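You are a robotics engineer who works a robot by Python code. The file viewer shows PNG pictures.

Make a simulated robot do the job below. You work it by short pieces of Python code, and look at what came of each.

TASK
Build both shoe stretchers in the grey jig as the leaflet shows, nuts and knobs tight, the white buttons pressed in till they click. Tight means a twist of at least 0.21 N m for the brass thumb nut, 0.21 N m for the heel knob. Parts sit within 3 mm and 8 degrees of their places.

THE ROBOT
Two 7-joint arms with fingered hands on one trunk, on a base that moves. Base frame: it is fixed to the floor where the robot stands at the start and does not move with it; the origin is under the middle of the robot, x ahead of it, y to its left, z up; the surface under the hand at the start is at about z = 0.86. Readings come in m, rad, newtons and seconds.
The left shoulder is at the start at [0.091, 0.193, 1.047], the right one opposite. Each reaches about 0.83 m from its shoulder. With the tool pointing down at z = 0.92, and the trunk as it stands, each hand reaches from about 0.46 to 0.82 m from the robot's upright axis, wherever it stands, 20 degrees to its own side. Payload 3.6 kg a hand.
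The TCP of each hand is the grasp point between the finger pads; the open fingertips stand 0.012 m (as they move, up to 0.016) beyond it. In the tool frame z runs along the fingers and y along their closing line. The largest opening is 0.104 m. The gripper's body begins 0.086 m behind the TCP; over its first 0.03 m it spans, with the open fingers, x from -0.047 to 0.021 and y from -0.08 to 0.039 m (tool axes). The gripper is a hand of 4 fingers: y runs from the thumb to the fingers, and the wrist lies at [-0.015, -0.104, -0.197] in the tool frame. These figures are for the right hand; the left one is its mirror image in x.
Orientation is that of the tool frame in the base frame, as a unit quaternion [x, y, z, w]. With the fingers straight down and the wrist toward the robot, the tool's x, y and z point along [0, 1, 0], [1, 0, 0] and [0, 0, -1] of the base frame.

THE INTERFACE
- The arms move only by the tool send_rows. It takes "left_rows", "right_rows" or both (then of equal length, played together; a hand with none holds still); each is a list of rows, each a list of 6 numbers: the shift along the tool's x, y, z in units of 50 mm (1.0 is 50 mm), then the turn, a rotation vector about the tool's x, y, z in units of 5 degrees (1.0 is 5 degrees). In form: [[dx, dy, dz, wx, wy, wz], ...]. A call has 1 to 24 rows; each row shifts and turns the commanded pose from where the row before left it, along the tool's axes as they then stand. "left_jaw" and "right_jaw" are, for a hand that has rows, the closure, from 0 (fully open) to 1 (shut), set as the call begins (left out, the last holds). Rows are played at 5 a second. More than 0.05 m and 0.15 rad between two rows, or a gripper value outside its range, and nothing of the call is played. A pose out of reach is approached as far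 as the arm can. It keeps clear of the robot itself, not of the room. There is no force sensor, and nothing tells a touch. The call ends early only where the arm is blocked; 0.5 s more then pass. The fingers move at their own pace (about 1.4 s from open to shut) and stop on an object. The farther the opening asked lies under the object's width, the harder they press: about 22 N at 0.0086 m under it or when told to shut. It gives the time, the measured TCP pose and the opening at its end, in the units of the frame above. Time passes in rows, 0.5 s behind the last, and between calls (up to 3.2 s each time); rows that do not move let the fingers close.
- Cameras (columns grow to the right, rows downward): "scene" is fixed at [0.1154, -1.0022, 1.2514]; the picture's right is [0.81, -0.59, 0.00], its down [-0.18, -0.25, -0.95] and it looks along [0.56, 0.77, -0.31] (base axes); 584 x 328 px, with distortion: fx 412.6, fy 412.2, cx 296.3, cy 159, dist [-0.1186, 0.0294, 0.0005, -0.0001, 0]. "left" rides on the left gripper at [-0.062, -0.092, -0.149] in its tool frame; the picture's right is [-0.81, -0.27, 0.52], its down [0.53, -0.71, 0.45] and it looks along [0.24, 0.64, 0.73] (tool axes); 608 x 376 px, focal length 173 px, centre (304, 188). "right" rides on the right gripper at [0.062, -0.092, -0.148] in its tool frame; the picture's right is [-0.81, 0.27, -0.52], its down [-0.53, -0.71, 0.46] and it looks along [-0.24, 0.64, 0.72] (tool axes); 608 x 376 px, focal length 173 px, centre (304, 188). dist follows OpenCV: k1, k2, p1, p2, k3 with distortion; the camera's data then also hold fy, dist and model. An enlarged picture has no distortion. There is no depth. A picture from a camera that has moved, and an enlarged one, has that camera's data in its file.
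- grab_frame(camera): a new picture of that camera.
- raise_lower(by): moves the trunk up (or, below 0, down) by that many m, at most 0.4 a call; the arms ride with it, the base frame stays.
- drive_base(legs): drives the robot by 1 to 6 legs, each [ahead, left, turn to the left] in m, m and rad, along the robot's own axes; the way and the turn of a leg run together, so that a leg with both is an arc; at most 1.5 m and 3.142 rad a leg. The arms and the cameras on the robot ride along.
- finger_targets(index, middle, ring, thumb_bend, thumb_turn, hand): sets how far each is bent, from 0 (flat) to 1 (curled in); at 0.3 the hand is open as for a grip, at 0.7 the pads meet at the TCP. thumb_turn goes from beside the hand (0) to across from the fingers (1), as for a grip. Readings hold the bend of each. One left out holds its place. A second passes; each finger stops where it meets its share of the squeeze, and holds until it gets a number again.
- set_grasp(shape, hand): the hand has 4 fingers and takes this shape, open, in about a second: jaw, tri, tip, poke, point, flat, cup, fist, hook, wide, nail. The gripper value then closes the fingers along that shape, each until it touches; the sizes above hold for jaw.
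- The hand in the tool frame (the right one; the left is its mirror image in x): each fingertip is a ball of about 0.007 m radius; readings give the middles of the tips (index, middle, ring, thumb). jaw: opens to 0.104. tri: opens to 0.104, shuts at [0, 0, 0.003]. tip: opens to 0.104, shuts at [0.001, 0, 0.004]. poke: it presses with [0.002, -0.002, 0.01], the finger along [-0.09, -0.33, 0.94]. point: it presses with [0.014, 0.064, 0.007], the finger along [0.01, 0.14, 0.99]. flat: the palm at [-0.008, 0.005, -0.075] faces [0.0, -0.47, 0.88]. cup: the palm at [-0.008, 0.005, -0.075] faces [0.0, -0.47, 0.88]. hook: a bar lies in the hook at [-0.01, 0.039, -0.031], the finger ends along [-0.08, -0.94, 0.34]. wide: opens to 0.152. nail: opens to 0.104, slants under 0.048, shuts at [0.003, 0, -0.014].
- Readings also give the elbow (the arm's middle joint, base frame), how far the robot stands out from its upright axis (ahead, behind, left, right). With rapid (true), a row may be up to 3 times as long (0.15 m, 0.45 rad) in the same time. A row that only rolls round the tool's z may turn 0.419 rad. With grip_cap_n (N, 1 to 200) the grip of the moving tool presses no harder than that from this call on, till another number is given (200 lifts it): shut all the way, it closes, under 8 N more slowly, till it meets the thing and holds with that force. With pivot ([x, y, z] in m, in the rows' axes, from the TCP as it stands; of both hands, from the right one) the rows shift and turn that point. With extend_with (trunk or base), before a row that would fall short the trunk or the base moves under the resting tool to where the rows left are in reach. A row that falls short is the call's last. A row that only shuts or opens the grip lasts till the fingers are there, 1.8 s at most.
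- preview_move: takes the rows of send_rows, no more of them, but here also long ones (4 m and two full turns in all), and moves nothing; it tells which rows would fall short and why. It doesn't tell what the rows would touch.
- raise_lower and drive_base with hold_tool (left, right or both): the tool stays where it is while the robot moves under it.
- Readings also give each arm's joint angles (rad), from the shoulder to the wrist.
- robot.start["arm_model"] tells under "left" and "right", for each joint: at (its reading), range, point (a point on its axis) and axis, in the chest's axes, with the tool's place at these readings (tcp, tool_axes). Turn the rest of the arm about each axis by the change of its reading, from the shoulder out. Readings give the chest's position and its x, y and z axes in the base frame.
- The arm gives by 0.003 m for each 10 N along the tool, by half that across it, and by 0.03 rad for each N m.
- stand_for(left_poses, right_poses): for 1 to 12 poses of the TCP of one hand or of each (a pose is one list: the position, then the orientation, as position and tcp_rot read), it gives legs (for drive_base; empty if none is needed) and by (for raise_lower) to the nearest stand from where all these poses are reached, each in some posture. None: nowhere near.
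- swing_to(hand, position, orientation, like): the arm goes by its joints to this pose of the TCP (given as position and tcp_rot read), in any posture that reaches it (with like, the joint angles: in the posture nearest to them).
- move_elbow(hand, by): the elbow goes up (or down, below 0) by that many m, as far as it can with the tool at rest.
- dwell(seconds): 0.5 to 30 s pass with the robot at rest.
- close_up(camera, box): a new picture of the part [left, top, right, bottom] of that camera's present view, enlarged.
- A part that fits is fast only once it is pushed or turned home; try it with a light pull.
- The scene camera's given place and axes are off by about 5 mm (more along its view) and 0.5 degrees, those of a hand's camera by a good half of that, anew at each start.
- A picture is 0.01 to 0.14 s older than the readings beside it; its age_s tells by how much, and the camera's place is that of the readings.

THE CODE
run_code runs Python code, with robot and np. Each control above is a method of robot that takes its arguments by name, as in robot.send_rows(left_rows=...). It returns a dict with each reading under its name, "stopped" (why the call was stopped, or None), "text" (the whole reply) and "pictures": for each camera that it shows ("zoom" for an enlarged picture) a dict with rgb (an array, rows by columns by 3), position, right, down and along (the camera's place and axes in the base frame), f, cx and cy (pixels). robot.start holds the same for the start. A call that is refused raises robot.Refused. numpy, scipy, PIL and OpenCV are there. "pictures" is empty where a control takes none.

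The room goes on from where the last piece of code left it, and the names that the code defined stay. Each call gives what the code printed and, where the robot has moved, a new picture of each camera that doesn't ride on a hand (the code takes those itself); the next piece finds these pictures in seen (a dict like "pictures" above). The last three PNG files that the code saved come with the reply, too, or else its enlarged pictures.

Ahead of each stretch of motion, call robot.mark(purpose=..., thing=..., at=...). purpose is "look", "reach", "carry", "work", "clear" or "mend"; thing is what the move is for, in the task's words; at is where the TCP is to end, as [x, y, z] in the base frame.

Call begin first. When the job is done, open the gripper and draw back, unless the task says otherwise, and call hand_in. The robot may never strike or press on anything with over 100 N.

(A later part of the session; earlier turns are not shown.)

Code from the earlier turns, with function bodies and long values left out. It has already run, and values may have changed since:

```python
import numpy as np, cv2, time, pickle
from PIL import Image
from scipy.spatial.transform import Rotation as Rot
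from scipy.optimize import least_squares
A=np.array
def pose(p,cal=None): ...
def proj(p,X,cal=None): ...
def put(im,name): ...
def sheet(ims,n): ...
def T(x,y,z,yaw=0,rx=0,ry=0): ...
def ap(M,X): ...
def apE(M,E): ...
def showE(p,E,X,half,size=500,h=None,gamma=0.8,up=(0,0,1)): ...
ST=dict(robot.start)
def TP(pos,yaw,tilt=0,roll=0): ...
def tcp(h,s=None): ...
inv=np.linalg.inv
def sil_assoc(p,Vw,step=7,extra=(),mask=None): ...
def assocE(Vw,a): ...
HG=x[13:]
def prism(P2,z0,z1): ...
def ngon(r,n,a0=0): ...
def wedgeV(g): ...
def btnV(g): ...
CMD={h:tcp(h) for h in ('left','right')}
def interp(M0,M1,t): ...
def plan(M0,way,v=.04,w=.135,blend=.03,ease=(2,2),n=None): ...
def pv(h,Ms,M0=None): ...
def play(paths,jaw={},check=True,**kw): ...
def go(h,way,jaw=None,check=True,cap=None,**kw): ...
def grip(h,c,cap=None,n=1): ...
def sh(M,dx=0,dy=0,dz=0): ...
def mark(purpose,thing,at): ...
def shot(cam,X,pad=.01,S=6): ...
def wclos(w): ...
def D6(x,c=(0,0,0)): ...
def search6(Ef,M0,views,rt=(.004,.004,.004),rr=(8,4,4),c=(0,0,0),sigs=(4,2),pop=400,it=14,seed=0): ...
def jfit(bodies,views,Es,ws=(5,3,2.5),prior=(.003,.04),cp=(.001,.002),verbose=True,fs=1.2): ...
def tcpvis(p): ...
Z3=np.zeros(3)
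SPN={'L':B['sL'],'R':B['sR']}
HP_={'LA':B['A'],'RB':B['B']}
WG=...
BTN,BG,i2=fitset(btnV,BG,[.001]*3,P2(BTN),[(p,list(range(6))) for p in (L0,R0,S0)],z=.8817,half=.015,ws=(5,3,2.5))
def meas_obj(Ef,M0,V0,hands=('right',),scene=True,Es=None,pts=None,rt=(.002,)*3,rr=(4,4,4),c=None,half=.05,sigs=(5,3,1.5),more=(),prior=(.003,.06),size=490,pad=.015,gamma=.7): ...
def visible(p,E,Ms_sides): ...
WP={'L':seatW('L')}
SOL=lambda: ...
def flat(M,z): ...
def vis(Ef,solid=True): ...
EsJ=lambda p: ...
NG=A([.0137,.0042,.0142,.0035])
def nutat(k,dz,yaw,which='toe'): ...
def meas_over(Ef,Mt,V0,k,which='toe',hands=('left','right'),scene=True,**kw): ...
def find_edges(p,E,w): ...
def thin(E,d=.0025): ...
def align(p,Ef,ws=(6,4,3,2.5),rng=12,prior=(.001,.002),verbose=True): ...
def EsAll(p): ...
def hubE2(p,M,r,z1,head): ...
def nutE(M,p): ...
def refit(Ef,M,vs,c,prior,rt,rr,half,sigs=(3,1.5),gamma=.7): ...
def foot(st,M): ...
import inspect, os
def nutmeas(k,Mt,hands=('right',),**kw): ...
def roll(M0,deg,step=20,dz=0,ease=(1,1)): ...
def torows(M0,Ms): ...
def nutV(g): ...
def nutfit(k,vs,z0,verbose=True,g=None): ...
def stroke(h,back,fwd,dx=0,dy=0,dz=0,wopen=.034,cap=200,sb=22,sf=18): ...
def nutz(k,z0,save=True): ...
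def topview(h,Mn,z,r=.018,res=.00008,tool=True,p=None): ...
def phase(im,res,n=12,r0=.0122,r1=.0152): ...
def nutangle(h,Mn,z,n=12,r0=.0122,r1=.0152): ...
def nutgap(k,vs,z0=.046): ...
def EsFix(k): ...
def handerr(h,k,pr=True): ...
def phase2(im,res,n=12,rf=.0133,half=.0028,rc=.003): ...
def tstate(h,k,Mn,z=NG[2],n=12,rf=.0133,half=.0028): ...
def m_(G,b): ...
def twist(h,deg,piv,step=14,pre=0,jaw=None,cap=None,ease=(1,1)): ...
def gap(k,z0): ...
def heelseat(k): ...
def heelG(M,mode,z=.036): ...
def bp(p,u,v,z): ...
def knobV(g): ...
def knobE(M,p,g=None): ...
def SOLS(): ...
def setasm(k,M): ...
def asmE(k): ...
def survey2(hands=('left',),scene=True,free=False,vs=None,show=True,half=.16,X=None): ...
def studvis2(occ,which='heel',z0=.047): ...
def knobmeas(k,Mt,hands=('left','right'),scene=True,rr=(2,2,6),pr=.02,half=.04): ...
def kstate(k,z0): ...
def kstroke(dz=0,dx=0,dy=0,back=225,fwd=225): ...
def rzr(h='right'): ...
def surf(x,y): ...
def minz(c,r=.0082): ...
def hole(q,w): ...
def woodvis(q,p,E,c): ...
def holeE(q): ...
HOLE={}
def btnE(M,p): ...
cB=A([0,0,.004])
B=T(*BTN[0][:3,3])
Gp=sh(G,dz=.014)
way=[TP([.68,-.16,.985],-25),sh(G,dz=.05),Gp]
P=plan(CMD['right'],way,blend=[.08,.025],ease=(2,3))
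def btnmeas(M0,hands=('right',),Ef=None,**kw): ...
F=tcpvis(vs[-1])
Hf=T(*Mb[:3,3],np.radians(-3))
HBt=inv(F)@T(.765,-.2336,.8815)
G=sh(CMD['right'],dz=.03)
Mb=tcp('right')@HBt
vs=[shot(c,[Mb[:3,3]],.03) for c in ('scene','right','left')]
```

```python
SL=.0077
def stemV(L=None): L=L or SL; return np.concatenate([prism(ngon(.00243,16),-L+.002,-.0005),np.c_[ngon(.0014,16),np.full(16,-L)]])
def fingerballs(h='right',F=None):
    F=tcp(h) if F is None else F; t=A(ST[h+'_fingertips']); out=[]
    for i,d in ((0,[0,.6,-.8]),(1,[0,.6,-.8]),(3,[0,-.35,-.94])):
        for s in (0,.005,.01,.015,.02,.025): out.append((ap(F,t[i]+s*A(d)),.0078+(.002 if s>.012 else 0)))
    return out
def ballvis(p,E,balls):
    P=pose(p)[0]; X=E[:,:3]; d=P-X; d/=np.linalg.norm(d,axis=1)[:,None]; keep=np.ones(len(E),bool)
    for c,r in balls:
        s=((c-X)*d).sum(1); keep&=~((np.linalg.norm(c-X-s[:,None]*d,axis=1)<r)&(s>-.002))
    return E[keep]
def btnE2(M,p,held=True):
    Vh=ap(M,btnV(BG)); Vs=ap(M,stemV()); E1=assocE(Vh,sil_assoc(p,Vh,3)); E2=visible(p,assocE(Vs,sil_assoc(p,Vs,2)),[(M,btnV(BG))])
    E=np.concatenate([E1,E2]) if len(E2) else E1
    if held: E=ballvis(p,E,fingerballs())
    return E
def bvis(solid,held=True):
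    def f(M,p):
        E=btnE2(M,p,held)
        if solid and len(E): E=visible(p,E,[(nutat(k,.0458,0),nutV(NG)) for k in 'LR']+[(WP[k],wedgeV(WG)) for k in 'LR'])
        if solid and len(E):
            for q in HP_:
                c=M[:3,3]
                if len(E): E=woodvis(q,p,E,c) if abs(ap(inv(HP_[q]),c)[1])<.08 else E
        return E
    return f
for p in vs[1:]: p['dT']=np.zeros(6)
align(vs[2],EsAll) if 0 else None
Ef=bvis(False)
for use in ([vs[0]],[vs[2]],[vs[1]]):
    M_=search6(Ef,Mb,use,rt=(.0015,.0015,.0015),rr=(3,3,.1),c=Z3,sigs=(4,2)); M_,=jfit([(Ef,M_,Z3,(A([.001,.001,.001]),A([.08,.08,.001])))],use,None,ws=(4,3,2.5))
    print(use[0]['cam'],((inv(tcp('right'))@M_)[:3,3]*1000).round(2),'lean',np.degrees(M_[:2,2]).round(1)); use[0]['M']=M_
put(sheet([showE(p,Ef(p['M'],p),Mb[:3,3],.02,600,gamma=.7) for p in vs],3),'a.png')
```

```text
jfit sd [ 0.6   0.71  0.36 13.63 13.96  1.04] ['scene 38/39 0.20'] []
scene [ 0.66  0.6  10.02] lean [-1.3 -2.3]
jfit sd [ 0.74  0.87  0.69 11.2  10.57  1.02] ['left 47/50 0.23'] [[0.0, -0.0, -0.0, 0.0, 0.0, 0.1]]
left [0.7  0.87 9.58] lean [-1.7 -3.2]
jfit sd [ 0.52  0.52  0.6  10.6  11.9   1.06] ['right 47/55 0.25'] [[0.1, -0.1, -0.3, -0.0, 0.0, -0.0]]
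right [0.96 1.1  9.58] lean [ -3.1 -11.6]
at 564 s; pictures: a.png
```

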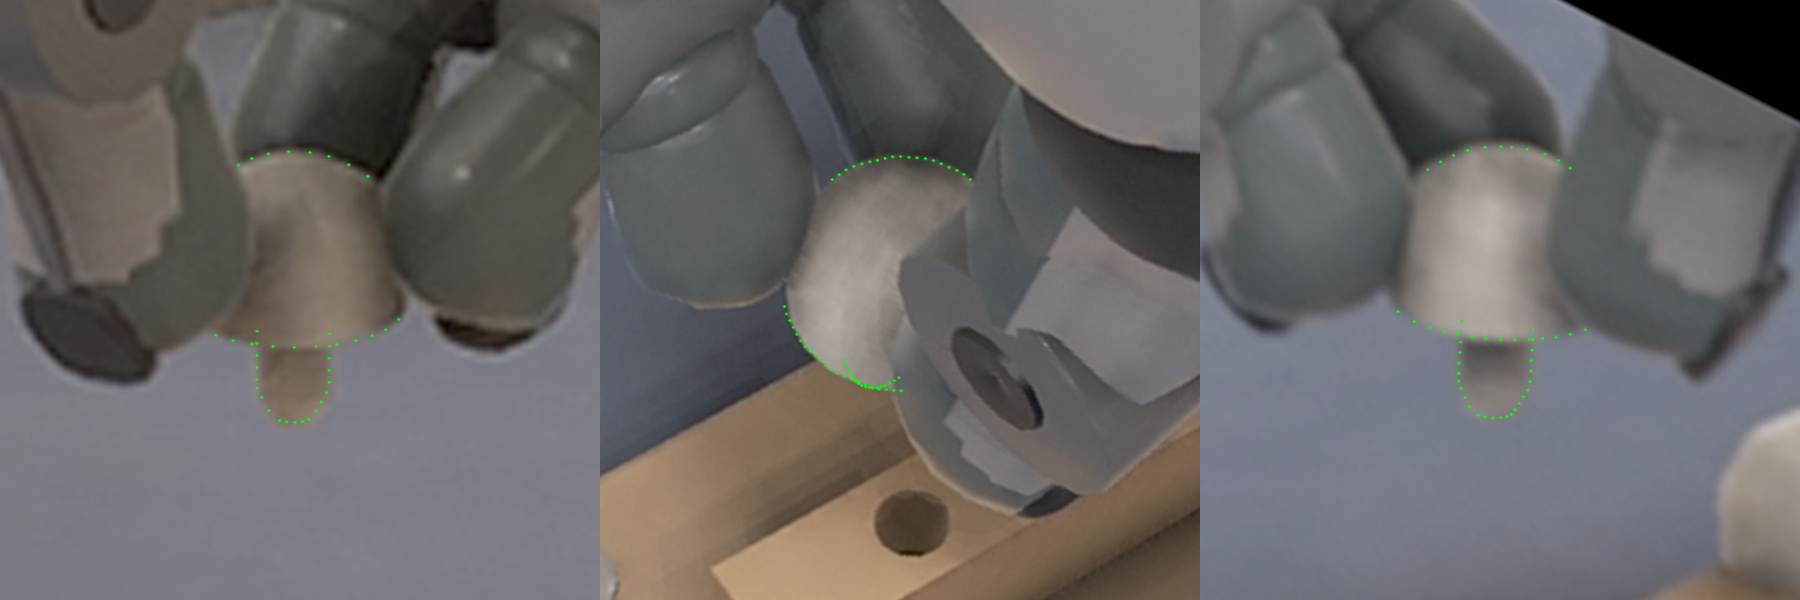

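```python
SL=.008
HBp=A([.0006,.0007,.0098])
def holeW(q,w): return ap(SPN[q[0]],HOLE[q,w])
def bpose(base,yaw,hb):
    G=TP([0,0,0],yaw); G[:3,3]=base-G[:3,:3]@hb; return G
def overhole(q,w,Mt,hands=('left','right'),scene=True,half=.025,held=True,pr=.03):
    vs=[]; c=Mt[:3,3]
    if scene: vs.append(shot('scene',[c],.03))
    pts=np.concatenate([ap(SPN[k],[[0,.04,.04],[0,-.04,.04],[.15,.04,0],[.15,-.04,0],[0,.04,0],[0,-.04,0]]) for k in 'LR'])
    for h in hands: p=shot(h,pts); align(p,EsAll,prior=(.002,.003)); vs.append(p)
    Ef=bvis(True,held); loc={id(p):apE(inv(Mt),Ef(Mt,p)) for p in vs}; use=[p for p in vs if len(loc[id(p)])>5]
    M=search6(lambda M,p:apE(M,loc[id(p)]),Mt,use,rt=(.0015,.0015,.0015),rr=(.1,.1,.1),c=Z3,sigs=(4,2))
    dT=[p.get('dT',np.zeros(6)).copy() for p in vs]
    for ww in (4,3,2.5):
        E=[apE(inv(M),Ef(M,p)) for p in use]; D=[find_edges(p,apE(M,e),ww) for p,e in zip(use,E)]
        def f(x):
            Mx=M@D6(np.r_[x,0]); r=[(((proj(p,ap(Mx,e[:,:3]))-qq)*n).sum(1))[ok]/.5*min(1,np.sqrt(30/max(1,ok.sum()))) for p,e,(qq,n,ok) in zip(use,E,D) if len(e)]
            return np.concatenate(r+[(Mx[:3,3]-c)/.003,(Mx[:2,2]-Mt[:2,2])/pr])
        M=M@D6(np.r_[least_squares(f,np.zeros(5),loss='cauchy',f_scale=1.5,x_scale=[.001]*3+[.05]*2).x,0])
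    H=holeW(q,w); tip=ap(M,[0,0,-SL])-H
    print('BASE mm',((M[:3,3]-H)*1000).round(2),'TIP',(tip*1000).round(2),'lean',np.degrees(M[:2,2]).round(1))
    if 'right' in hands:
        F=tcpvis(vs[-1]); print('in hand',((inv(F)@M)[:3,3]*1000).round(2),'tcp-cmd',((F[:3,3]-CMD['right'][:3,3])*1000).round(1))
    ims=[]
    for p in vs:
        E=[Ef(M,p),holeE(q)(T(*H),p)]; ims.append(showE(p,np.concatenate([e for e in E if len(e)]+[np.zeros((0,6))]),(M[:3,3]+H)/2,half,500,gamma=.8))
    put(sheet(ims,3),'a.png'); return M,tip,vs
q,w,yw='LD','front',30
H=holeW(q,w); G=sh(bpose(H+[0,0,.016],yw,HBp),-.0007,0,-.0005)
way=[sh(CMD['right'],dz=.035),sh(G,dz=.032),G]
P=plan(CMD['right'],way,blend=[.03,.018],ease=(1,3)); print(len(P))
mark('carry','white button',sh(G,dz=-.01))
play({'right':P})
M,tip,vs=overhole(q,w,T(*(H+[0,0,.016])))
```

```text
11
t=566.1 right [0.6707 0.0319 0.93  ] ypr [29.9   0.26  0.02] err mm [1.1 1.2 1.3] mrad [ 2. -4. -2.] w 0.0053 q [ 2.34  0.41 -2.01  1.67  1.23 -0.76  0.97]
align left [-0.2  1.4 -1.3 -2.1  0.8  1.1] inl 566 / 655 med 0.33
align right [-1.3  1.6  0.3 -1.7 -1.1  0.2] inl 459 / 496 med 0.21
Traceback (most recent call last):
  File "code195", line 11, in overhole
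    Ef=bvis(True,held); loc={id(p):apE(inv(Mt),Ef(Mt,p)) for p in vs}; use=[p for p in vs if len(loc[id(p)])>5]
                                               ~~^^^^^^
  File "code194", line 25, in f
    if len(E): E=woodvis(q,p,E,c) if abs(ap(inv(HP_[q]),c)[1])<.08 else E
                 ~~~~~~~^^^^^^^^^
  File "code190", line 7, in woodvis
    Y=X+t*d; keep&=~((np.hypot(Y[:,0]-cl[0],Y[:,1]-cl[1])>.0078)&(Y[:,2]<surf(Y[:,0],Y[:,1]+.0008*s))&(Y[:,0]<.152)&(Y[:,0]>0))
                                                                         ~~~~^^^^^^^^^^^^^^^^^^^^^^^
  File "code188", line 3, in surf
    w=np.interp(x,xs,W); h=np.interp(x,xs,H); y=np.maximum(np.abs(y)-.0008,0)
                           ~~~~~~~~~^^^^^^^^
ValueError: fp and xp are not of the same length.
at 566 s; pictures: scene, 4219_zoom.png, 4220_zoom.png, 4221_zoom.png
```

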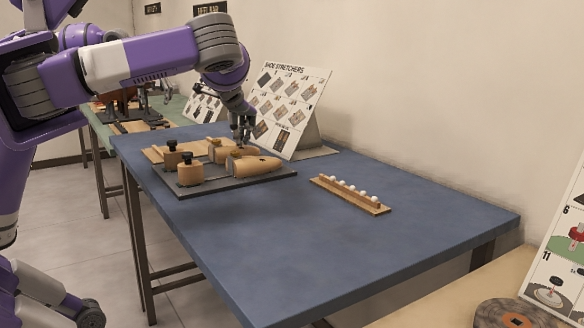

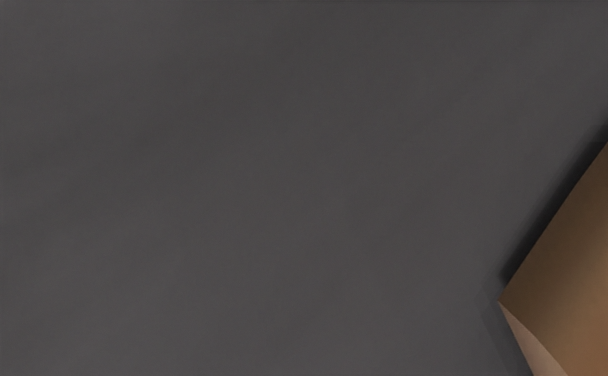

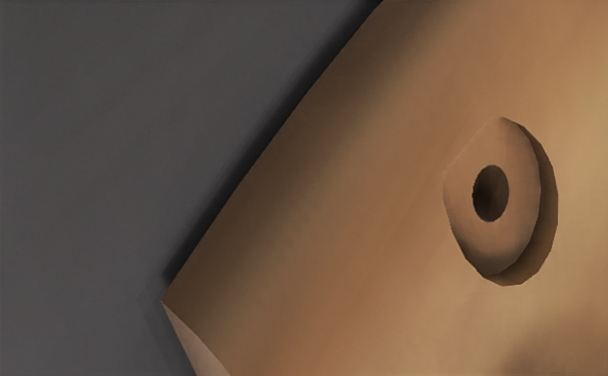

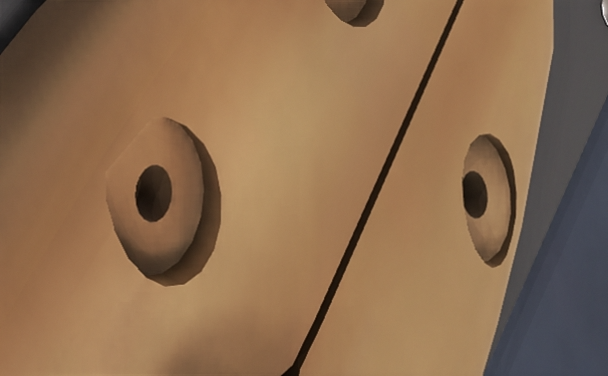

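```python
def surf(x,y):
    w=np.interp(x,HG[0:7],HG[7:14]); h=np.interp(x,HG[0:7],HG[14:21]); y=np.maximum(np.abs(y)-.0008,0); n_=HG[21]
    return h*np.clip(1-(y/w)**n_,0,None)**(1/n_)
M,tip,vs=overhole(q,w,T(*(H+[0,0,.0165])))
```

```text
align left [-0.2  1.4 -1.3 -2.1  0.8  1.1] inl 567 / 655 med 0.33
align right [-1.3  1.6  0.3 -1.7 -1.1  0.2] inl 459 / 496 med 0.21
BASE mm [ 0.13  1.42 15.4 ] TIP [0.31 1.82 7.42] lean [-1.3 -2.9]
in hand [ 0.54  0.89 10.22] tcp-cmd [0.6 1.4 0.3]
at 566 s; pictures: a.png
```

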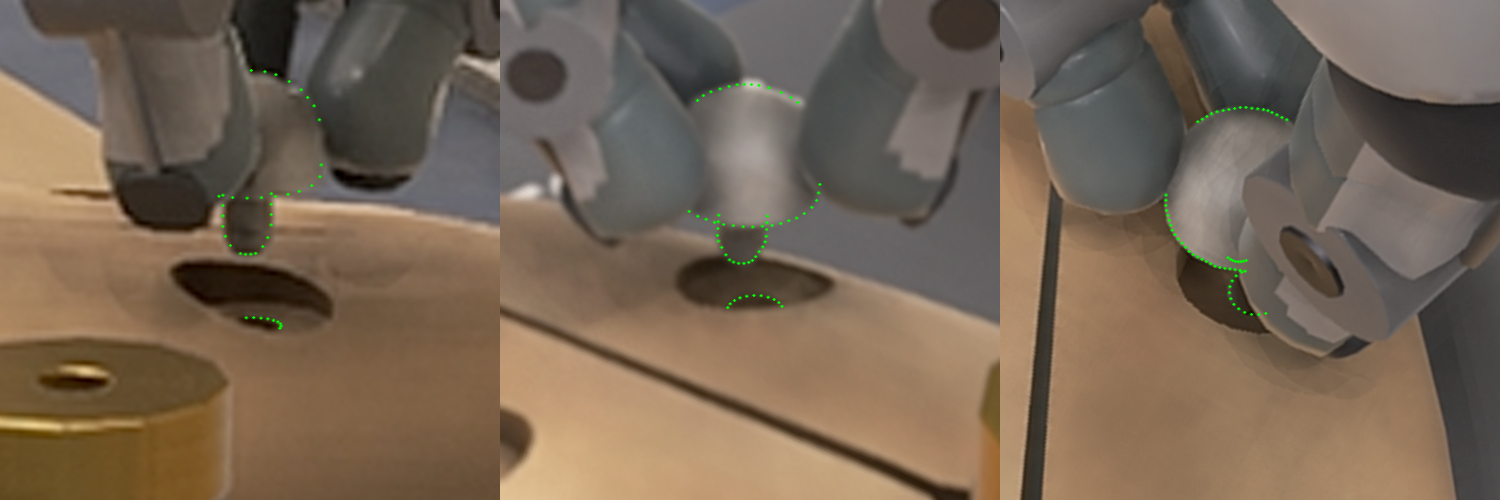

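```python
G0=sh(CMD['right'],-tip[0],-tip[1]+.0001,-.003); G1=sh(G0,dz=-(tip[2]-.003)-.0016)
mark('carry','white button',G1)
Cb=CMD['right'].copy()
play({'right':[G0,interp(G0,G1,.45),interp(G0,G1,.8),G1]})
M,tip,vs=overhole(q,w,CMD['right']@inv(Cb)@M,half=.02)
```

```text
t=567.1 right [0.6685 0.0303 0.9206] ypr [29.9   0.26  0.02] err mm [-0.8  1.3  0.9] mrad [ 2. -4. -2.] w 0.0053 q [ 2.32  0.42 -2.02  1.68  1.2  -0.75  0.99]
align left [-0.2  1.3 -1.1 -2.   0.9  1.2] inl 545 / 636 med 0.3
align right [-0.4  0.3  1.2 -0.8 -1.2 -1. ] inl 470 / 497 med 0.2
BASE mm [-1.13 -0.97  6.93] TIP [-0.54 -0.51 -1.04] lean [-4.2 -3.2]
in hand [ 0.34  1.32 10.44] tcp-cmd [-0.8  0.7  1.1]
at 567 s; pictures: scene, a.png
```

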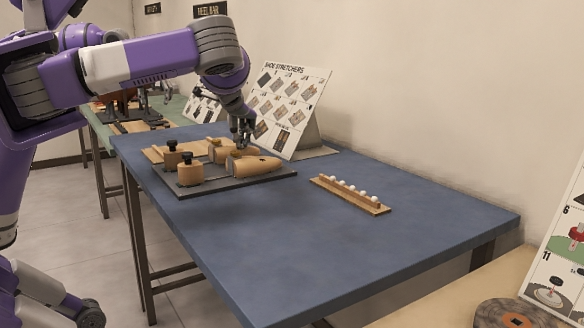

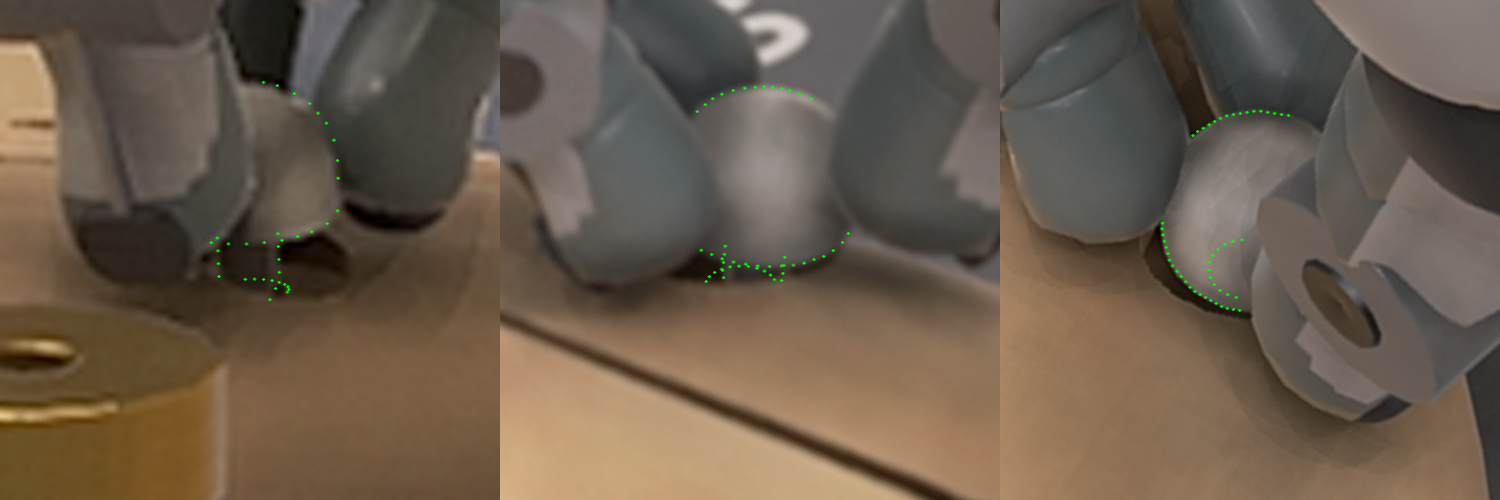

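```python
G1=sh(CMD['right'],.0008,.0007,-.0013)
mark('carry','white button',G1)
play({'right':[interp(CMD['right'],G1,.6),G1]})
mark('clear','white button',G1)
grip('right',wclos(.016))
M,tip,vs=overhole(q,w,T(*(H+[0,0,.003])),half=.02,pr=.08)
```

```text
t=568.0 right [0.669  0.0304 0.9205] ypr [29.9   0.1   0.06] err mm [-1.1  0.7  2.1] mrad [ 2. -1. -2.] w 0.0052 q [ 2.32  0.41 -2.02  1.67  1.2  -0.75  0.98]
t=569.5 right [0.6696 0.0305 0.9197] ypr [29.9   0.26  0.02] err mm [-0.5  0.8  1.3] mrad [ 2. -4. -2.] w 0.0172 q [ 2.32  0.41 -2.02  1.67  1.2  -0.75  0.99]
align left [-0.1  1.2 -1.1 -1.7  0.9  1.1] inl 544 / 645 med 0.31
align right [-0.3 -1.   0.4  0.7  0.3 -0. ] inl 460 / 487 med 0.2
BASE mm [-0.13 -0.06  1.32] TIP [-0.23 -0.54 -6.67] lean [0.7 3.4]
in hand [ 0.49  1.88 14.5 ] tcp-cmd [-1.   0.5  0.8]
at 569 s; pictures: scene, a.png
```

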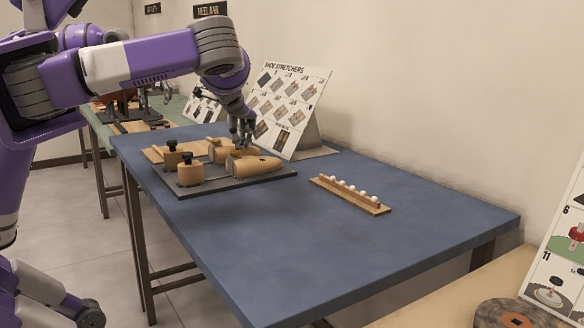

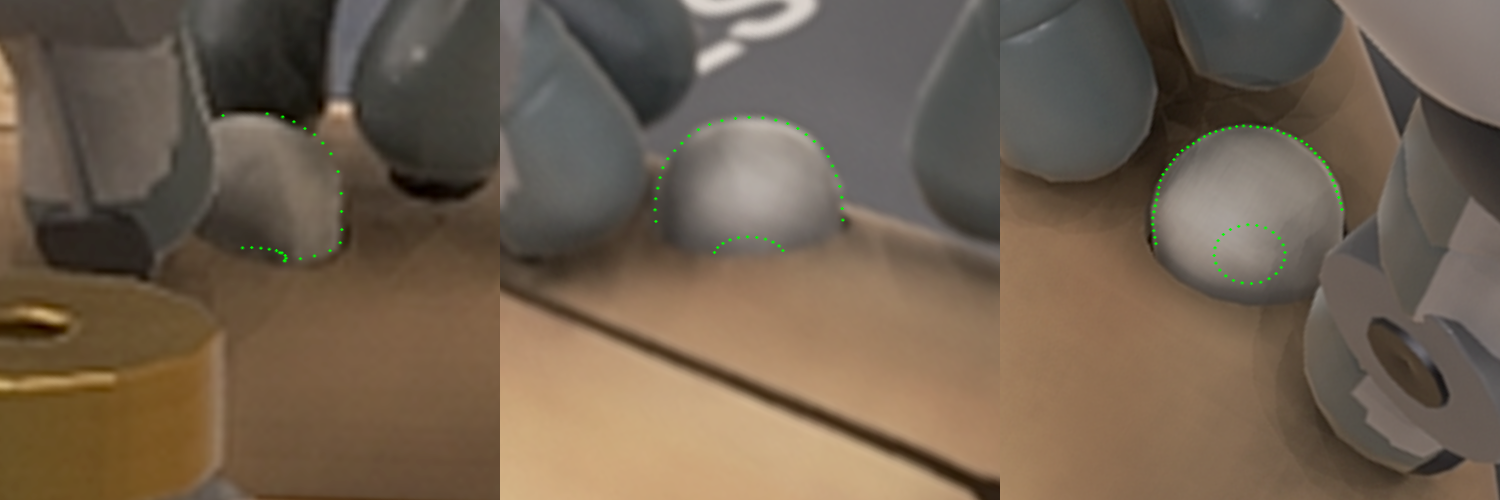

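```python
BH={(q,w):M.copy()}
def pickbtn(i):
    B=T(*BTN[i][:3,3]); G=TP(B[:3,3]+[0,0,.0102],-3); G=sh(G,-.0012,0,0); Gp=sh(G,dz=.0135)
    way=[sh(CMD['right'],dz=.04),sh(G,dz=.055),Gp]
    mark('reach','white button',G)
    play({'right':plan(CMD['right'],way,blend=[.025,.025],ease=(2,3),v=.045)},{'right':wclos(.026)} if 0 else {})
    Mb,vs=btnmeas(B,rt=(.0015,.0015,.0005),prior=(A([.0015,.0015,.0003]),A([.001,.001,.001])))
    Hf=T(*Mb[:3,3],np.radians(-3)); F=tcpvis(vs[-1]); c=ap(inv(Hf),F[:3,3]); print('button',((Mb[:3,3]-B[:3,3])*1000).round(1),'tcp',(c*1000).round(1),'tips',(ap(inv(Hf)@F,ST['right_fingertips'])*1000).round(1)[[0,1,3]].tolist())
    d=Hf[:3,:3]@(A([-.0012,0,.0101])-c); assert np.abs(d[:2]).max()<.004 and np.abs(Mb[:3,3]-B[:3,3]).max()<.002
    G=sh(CMD['right'],*d)
    go('right',[sh(G,dz=.008),G],v=.007,blend=.002,ease=(0,1))
    grip('right',1.0,cap=5); print((A(ST['right_fingertips'])[[0,1,3]]*1000).round(1).tolist())
    assert .003<ST['right_width']<.009
def carrybtn(q,w,yw):
    H=holeW(q,w); G=sh(bpose(H+[0,0,.0155],yw,A([.0005,.001,.0102])),0,-.0008,-.0005); C=CMD['right']
    L=[sh(C,dz=d) for d in (.003,.008,.016)]
    P=L+plan(L[-1],[sh(C,dz=.066),sh(G,dz=.034),G],blend=[.035,.018],ease=(1,3),v=.045)
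    mark('carry','white button',sh(G,dz=-.009))
    play({'right':P})
    return overhole(q,w,T(*(H+[0,0,.0155])))
G=sh(CMD['right'],dz=.0)
print(ST['right_width'])
```

```text
0.0172
at 569 s; pictures: none, as the robot has not moved
```

```python
def pickbtn(i):
    B=T(*BTN[i][:3,3]); G=TP(B[:3,3]+[0,0,.0102],-3); G=sh(G,-.0012,0,0); Gp=sh(G,dz=.0135)
    way=[sh(CMD['right'],dz=.045),sh(G,dz=.06),Gp]
    mark('reach','white button',G)
    play({'right':plan(CMD['right'],way,blend=[.025,.025],ease=(2,3),v=.045)},{'right':wclos(.022)})
    Mb,vs=btnmeas(B,rt=(.0015,.0015,.0005),prior=(A([.0015,.0015,.0003]),A([.001,.001,.001])))
    os.replace('a.png','b.png'); Image.open('b.png').save('b.png')
    Hf=T(*Mb[:3,3],np.radians(-3)); F=tcpvis(vs[-1]); c=ap(inv(Hf),F[:3,3]); print('button',((Mb[:3,3]-B[:3,3])*1000).round(1),'tcp',(c*1000).round(1),'tips',(ap(inv(Hf)@F,ST['right_fingertips'])*1000).round(1)[[0,1,3]].tolist())
    d=Hf[:3,:3]@(A([-.0012,0,.0101])-c); assert np.abs(d[:2]).max()<.004 and np.abs(Mb[:3,3]-B[:3,3]).max()<.002
    G=sh(CMD['right'],*d)
    go('right',[sh(G,dz=.008),G],v=.007,blend=.002,ease=(0,1))
    grip('right',1.0,cap=5); print((A(ST['right_fingertips'])[[0,1,3]]*1000).round(1).tolist())
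    assert .003<ST['right_width']<.009
pickbtn(1)
q,w='LA','front'
M,tip,vs=carrybtn(q,w,-33)
```

```text
t=572.3 right [ 0.761  -0.2713  0.9055] ypr [-2.75 -0.16 -0.  ] err mm [-0.3  0.9  0.2] mrad [0. 3. 4.] w 0.0212 q [ 2.3   0.8  -2.12  1.34  1.35 -0.7   0.79]
jfit sd [0.28 0.32 0.16 1.   1.   1.  ] ['scene 32/32 0.11', 'right 46/50 0.35'] [[-0.7, 0.3, -0.2, 0.3, 0.5, -0.1]]
button [-0.9 -1.   0.6] tcp [-0.6 -0.7 22.4] tips [[17.9, 7.4, 18.4], [17.4, -9.5, 18.2], [-20.5, -0.6, 19.2]]
t=573.2 right [ 0.7619 -0.271   0.8928] ypr [-2.75 -0.08  0.08] err mm [ 1.2  0.4 -0.2] mrad [1. 1. 4.] w 0.0212 q [ 2.26  0.79 -2.12  1.33  1.33 -0.68  0.81]
t=574.3 right [ 0.7626 -0.2711  0.8933] ypr [-2.75 -0.08  0.08] err mm [1.9 0.3 0.3] mrad [1. 1. 4.] w 0.0025 q [ 2.26  0.79 -2.12  1.33  1.33 -0.68  0.81]
[[9.1, 7.4, 4.6], [-10.2, 8.8, 5.2], [0.3, -14.2, 4.3]]
Traceback (most recent call last):
  File "code200", line 14, in <module>
    pickbtn(1)
    ~~~~~~~^^^
  File "code200", line 13, in pickbtn
    assert .003<ST['right_width']<.009
           ^^^^^^^^^^^^^^^^^^^^^^^^^^^
AssertionError
at 574 s; pictures: scene, b.png
```

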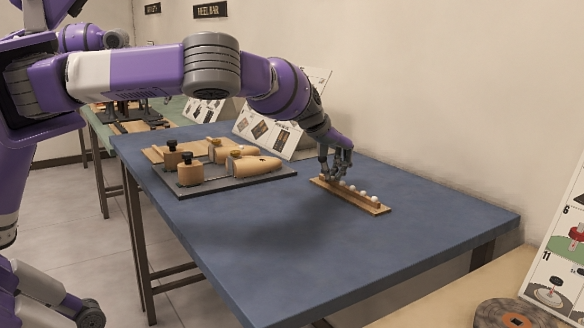

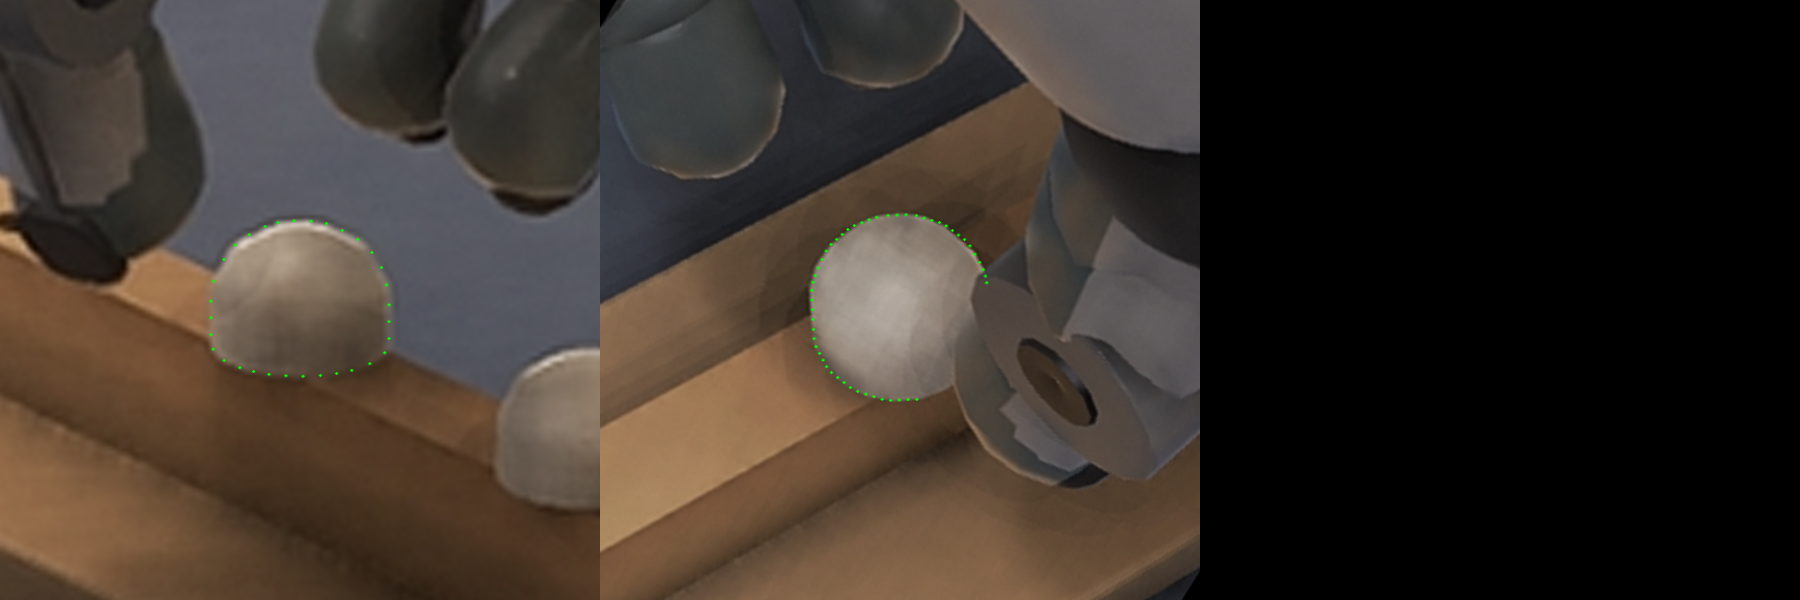

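```python
c=BTN[1][:3,3]
vs=[shot(k,[c],.03) for k in ('scene','right','left')]
put(sheet([showE(p,None,c+[0,0,.003],.022,600,gamma=.6) for p in vs],3),'a.png'); print(ST['right_bend'])
```

```text
[0.68, 0.67, 0.95, 0.67, 1.0]
at 574 s; pictures: a.png
```

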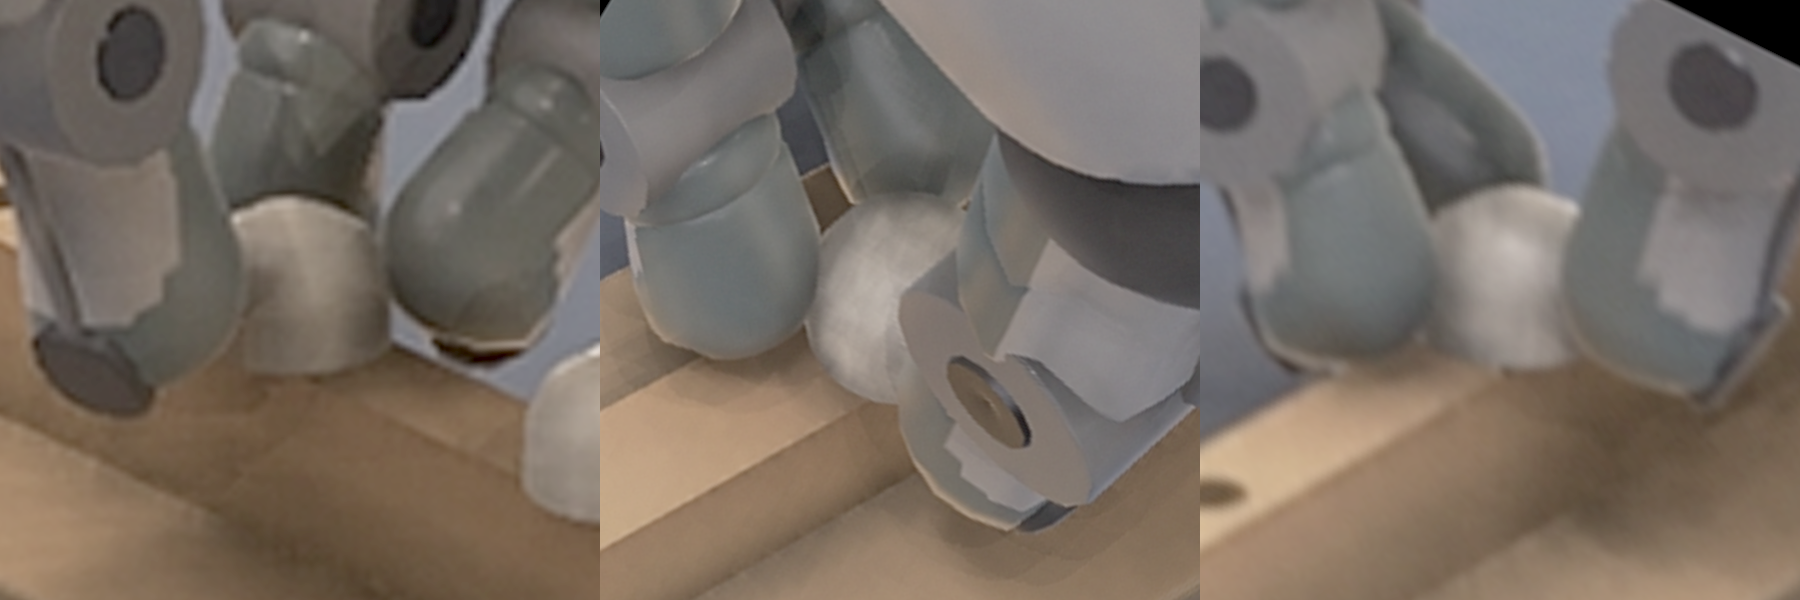

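```python
q,w='LA','front'
M,tip,vs=carrybtn(q,w,-33)
```

```text
t=578.0 right [0.6723 0.0726 0.9273] ypr [-32.87   0.2   -0.11] err mm [ 1.3 -0.  -1.2] mrad [-4. -2.  2.] w 0.0031 q [ 2.29 -0.02 -1.97  1.35  1.26 -1.47  2.  ]
align left [-0.3  1.3 -1.1 -1.7  0.6  1. ] inl 571 / 658 med 0.32
align right [-1.1  1.1 -0.2 -0.8 -1.   0.6] inl 259 / 316 med 0.21
BASE mm [ 0.19 -1.14 12.96] TIP [ 0.44 -1.07  4.96] lean [-1.8 -0.5]
in hand [-0.01  0.97 11.27] tcp-cmd [ 0.4  0.1 -1. ]
at 578 s; pictures: scene, a.png
```

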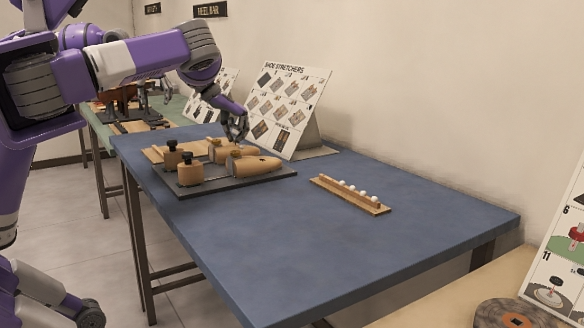

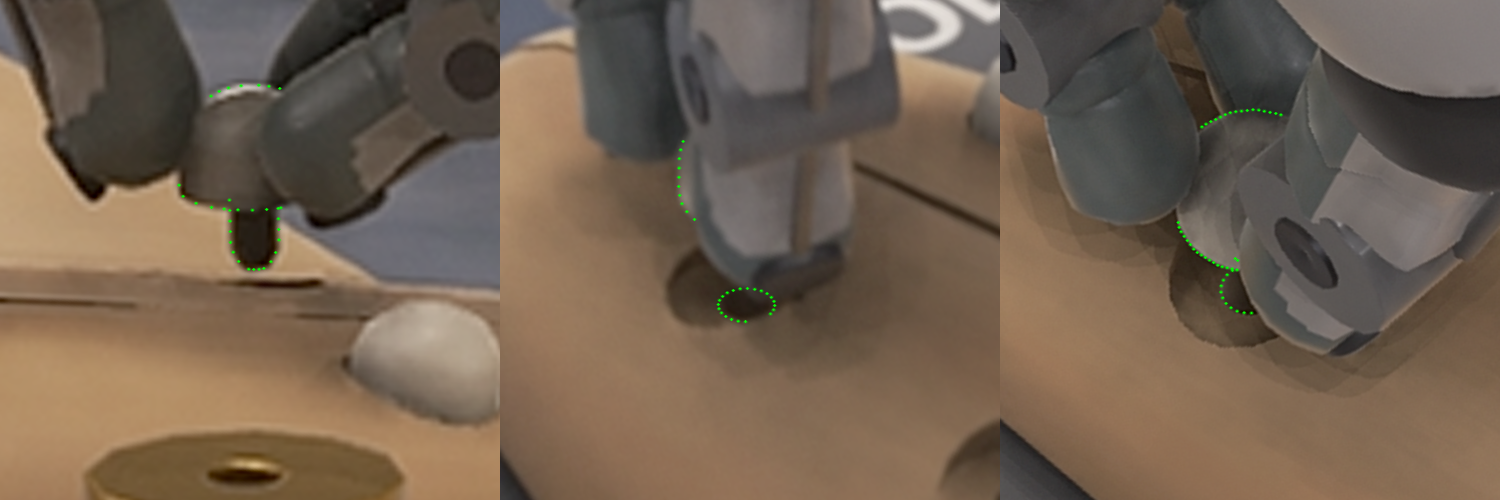

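```python
def lowerbtn(q,w,M,tip,depth=.002):
    G0=sh(CMD['right'],-tip[0],-tip[1],-(tip[2]-.0035) if tip[2]>.0035 else 0); G1=sh(CMD['right'],-tip[0],-tip[1],-tip[2]-depth)
    mark('carry','white button',G1); Cb=CMD['right'].copy()
    play({'right':[G0,interp(G0,G1,.45),interp(G0,G1,.8),G1]})
    return overhole(q,w,CMD['right']@inv(Cb)@M,half=.02)
M,tip,vs=lowerbtn(q,w,M,tip)
```

```text
t=579.1 right [0.6707 0.0744 0.9231] ypr [-32.87   0.2   -0.11] err mm [0.2 0.7 1.5] mrad [-4. -2.  2.] w 0.0031 q [ 2.28 -0.03 -1.98  1.35  1.25 -1.46  2.  ]
align left [-0.2  1.2 -1.2 -1.6  0.6  0.9] inl 569 / 654 med 0.32
align right [-0.7  2.2 -0.   0.5 -0.9  2. ] inl 258 / 302 med 0.21
BASE mm [ 1.46 -1.15  3.41] TIP [ 2.73 -0.07 -4.42] lean [-9.1 -7.8]
in hand [-0.28  3.21 14.44] tcp-cmd [ 0.4  0.5 -0.4]
at 579 s; pictures: scene, a.png
```

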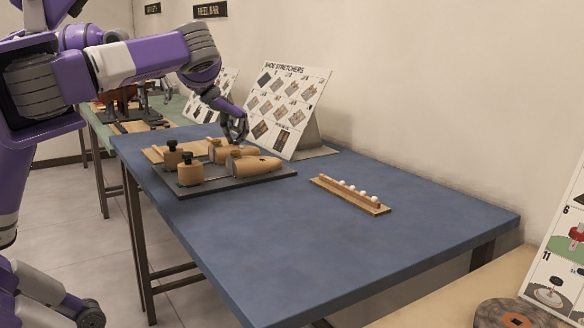

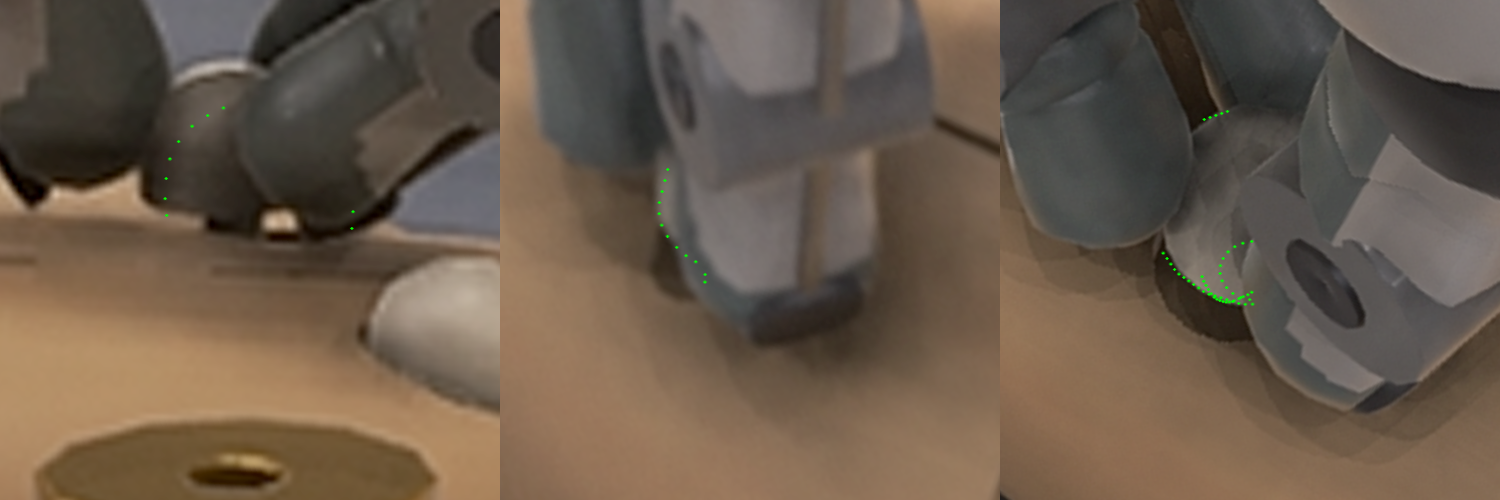

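```python
def byhand(q,w,HBm,vs=None,half=.02):
    H=holeW(q,w)
    if vs is None:
        pts=np.concatenate([ap(SPN[k],[[0,.04,.04],[0,-.04,.04],[.15,.04,0],[.15,-.04,0],[0,.04,0],[0,-.04,0]]) for k in 'LR'])
        vs=[shot('scene',[H],.03)]
        for h in ('left','right'): p=shot(h,pts); align(p,EsAll,prior=(.002,.003),verbose=False); vs.append(p)
    F=tcpvis(vs[-1]); M=F@HBm; tip=ap(M,[0,0,-SL])-H; Ef=bvis(True)
    print('BASE mm',((M[:3,3]-H)*1000).round(2),'TIP',(tip*1000).round(2),'tcp-cmd',((F[:3,3]-CMD['right'][:3,3])*1000).round(1))
    put(sheet([showE(p,Ef(M,p),(M[:3,3]+H)/2,half,500,gamma=.7) for p in vs],3),'a.png'); return M,tip,vs
F=tcpvis(vs[-1]); Mh_=np.eye(4); Mh_[:3,:3]=Rot.from_rotvec(np.radians([.5,-1.8,0])).as_matrix(); Mh_[:3,3]=ap(F,[-.00001,.00097,.01127]); HBm=inv(F)@Mh_
M,tip,vs=byhand(q,w,HBm,vs)
```

```text
BASE mm [-0.29  0.29  6.56] TIP [-0.04  0.36 -1.43] tcp-cmd [ 0.4  0.5 -0.4]
at 579 s; pictures: a.png
```

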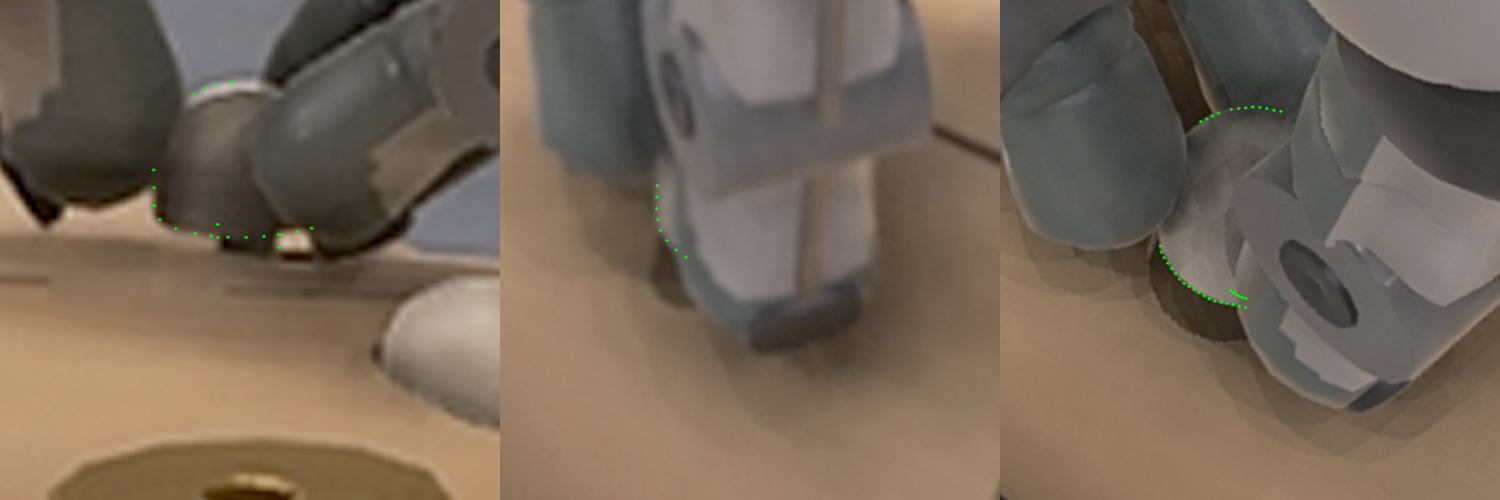

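```python
import inspect
q,w='LA','front'
G=sh(CMD['right'],0,-.0003,-.0008)
mark('carry','white button',G)
play({'right':[G]})
mark('clear','white button',G)
grip('right',wclos(.016))
M,tip,vs=overhole(q,w,T(*(holeW(q,w)+[0,0,.002])),half=.02,pr=.08,held=False)
print(ST['right_width'])
```

```text
t=579.5 right [0.6706 0.0745 0.9231] ypr [-32.87   0.2   -0.11] err mm [0.1 1.1 2.3] mrad [-4. -2.  2.] w 0.0031 q [ 2.28 -0.03 -1.97  1.35  1.25 -1.46  2.  ]
t=581.0 right [0.6721 0.0752 0.9205] ypr [-32.87   0.2   -0.11] err mm [ 1.6  1.8 -0.3] mrad [-4. -2.  2.] w 0.0186 q [ 2.28 -0.03 -1.98  1.35  1.25 -1.46  2.  ]
align left [-0.2  1.3 -1.  -1.5  0.7  0.9] inl 569 / 655 med 0.32
align right [-0.7  0.8  0.8 -0.1 -1.8  0.1] inl 257 / 303 med 0.2
BASE mm [ 0.17 -0.48  0.45] TIP [ 0.3  -0.32 -7.55] lean [-0.9 -1.1]
in hand [-0.56  1.84 16.57] tcp-cmd [ 0.4  0.9 -0.4]
0.0186
at 581 s; pictures: scene, a.png
```

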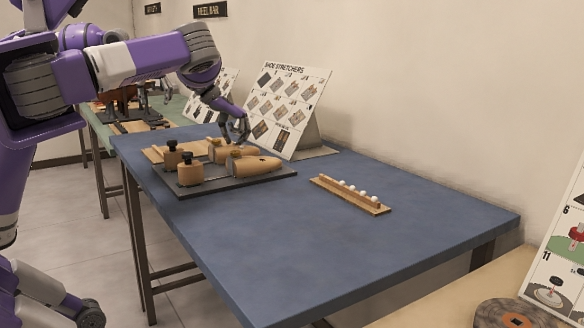

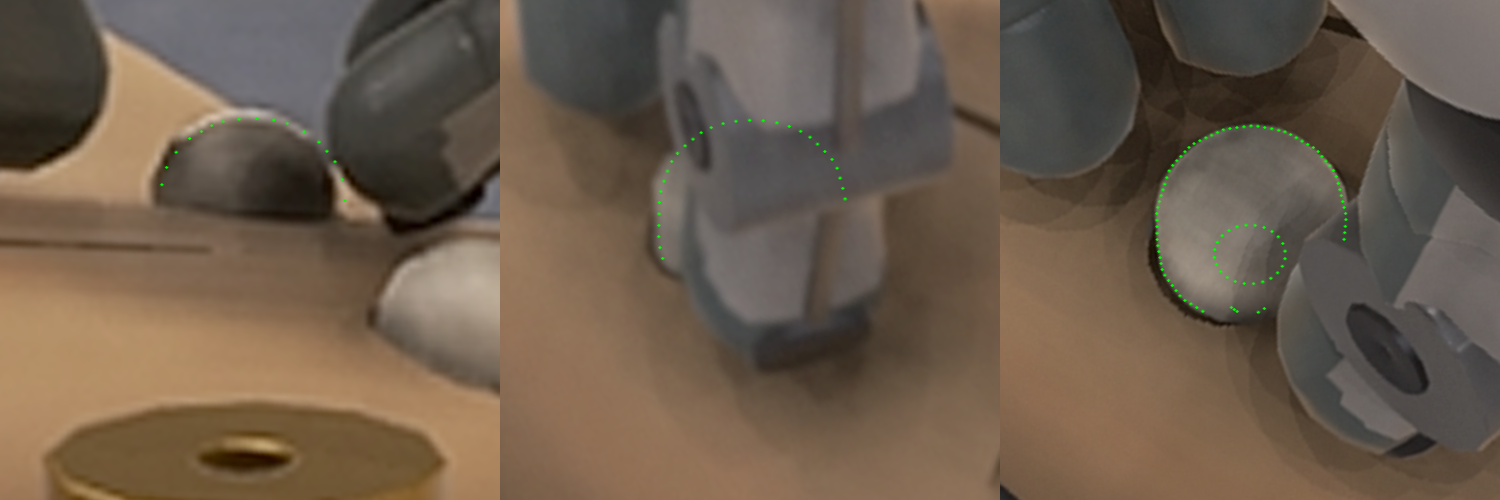

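```python
BH[(q,w)]=M.copy()
src=inspect.getsource(pickbtn).replace("assert .003<ST['right_width']<.009","print('width',ST['right_width'])")
exec(src)
pickbtn(2)
```

```text
t=584.1 right [ 0.7599 -0.3094  0.9057] ypr [-3.08 -0.    0.  ] err mm [0.7 0.8 0.4] mrad [ 0.  0. -1.] w 0.0225 q [ 2.24  0.87 -2.03  1.3   1.38 -0.72  0.66]
jfit sd [0.29 0.31 0.17 1.   1.   1.  ] ['scene 28/32 0.17', 'right 44/49 0.32'] [[-0.1, -0.1, -0.1, 0.0, 0.1, -0.0]]
button [-0.6 -0.7  0.5] tcp [-0.5  0.1 22.5] tips [[17.2, 9.0, 19.1], [17.2, -8.9, 18.2], [-19.8, 0.1, 19.7]]
t=585.0 right [ 0.7591 -0.3099  0.8932] ypr [-3.08 -0.    0.  ] err mm [0.7 0.4 0.3] mrad [ 0.  0. -1.] w 0.0225 q [ 2.21  0.86 -2.03  1.29  1.36 -0.7   0.67]
t=586.5 right [ 0.7592 -0.3097  0.8936] ypr [-3.08 -0.    0.  ] err mm [0.8 0.6 0.7] mrad [ 0.  0. -1.] w 0.0059 q [ 2.21  0.86 -2.03  1.29  1.36 -0.7   0.67]
[[8.9, 7.9, 3.6], [-8.0, 9.2, 3.9], [-0.1, -12.0, 2.8]]
width 0.0059
at 587 s; pictures: scene, b.png
```

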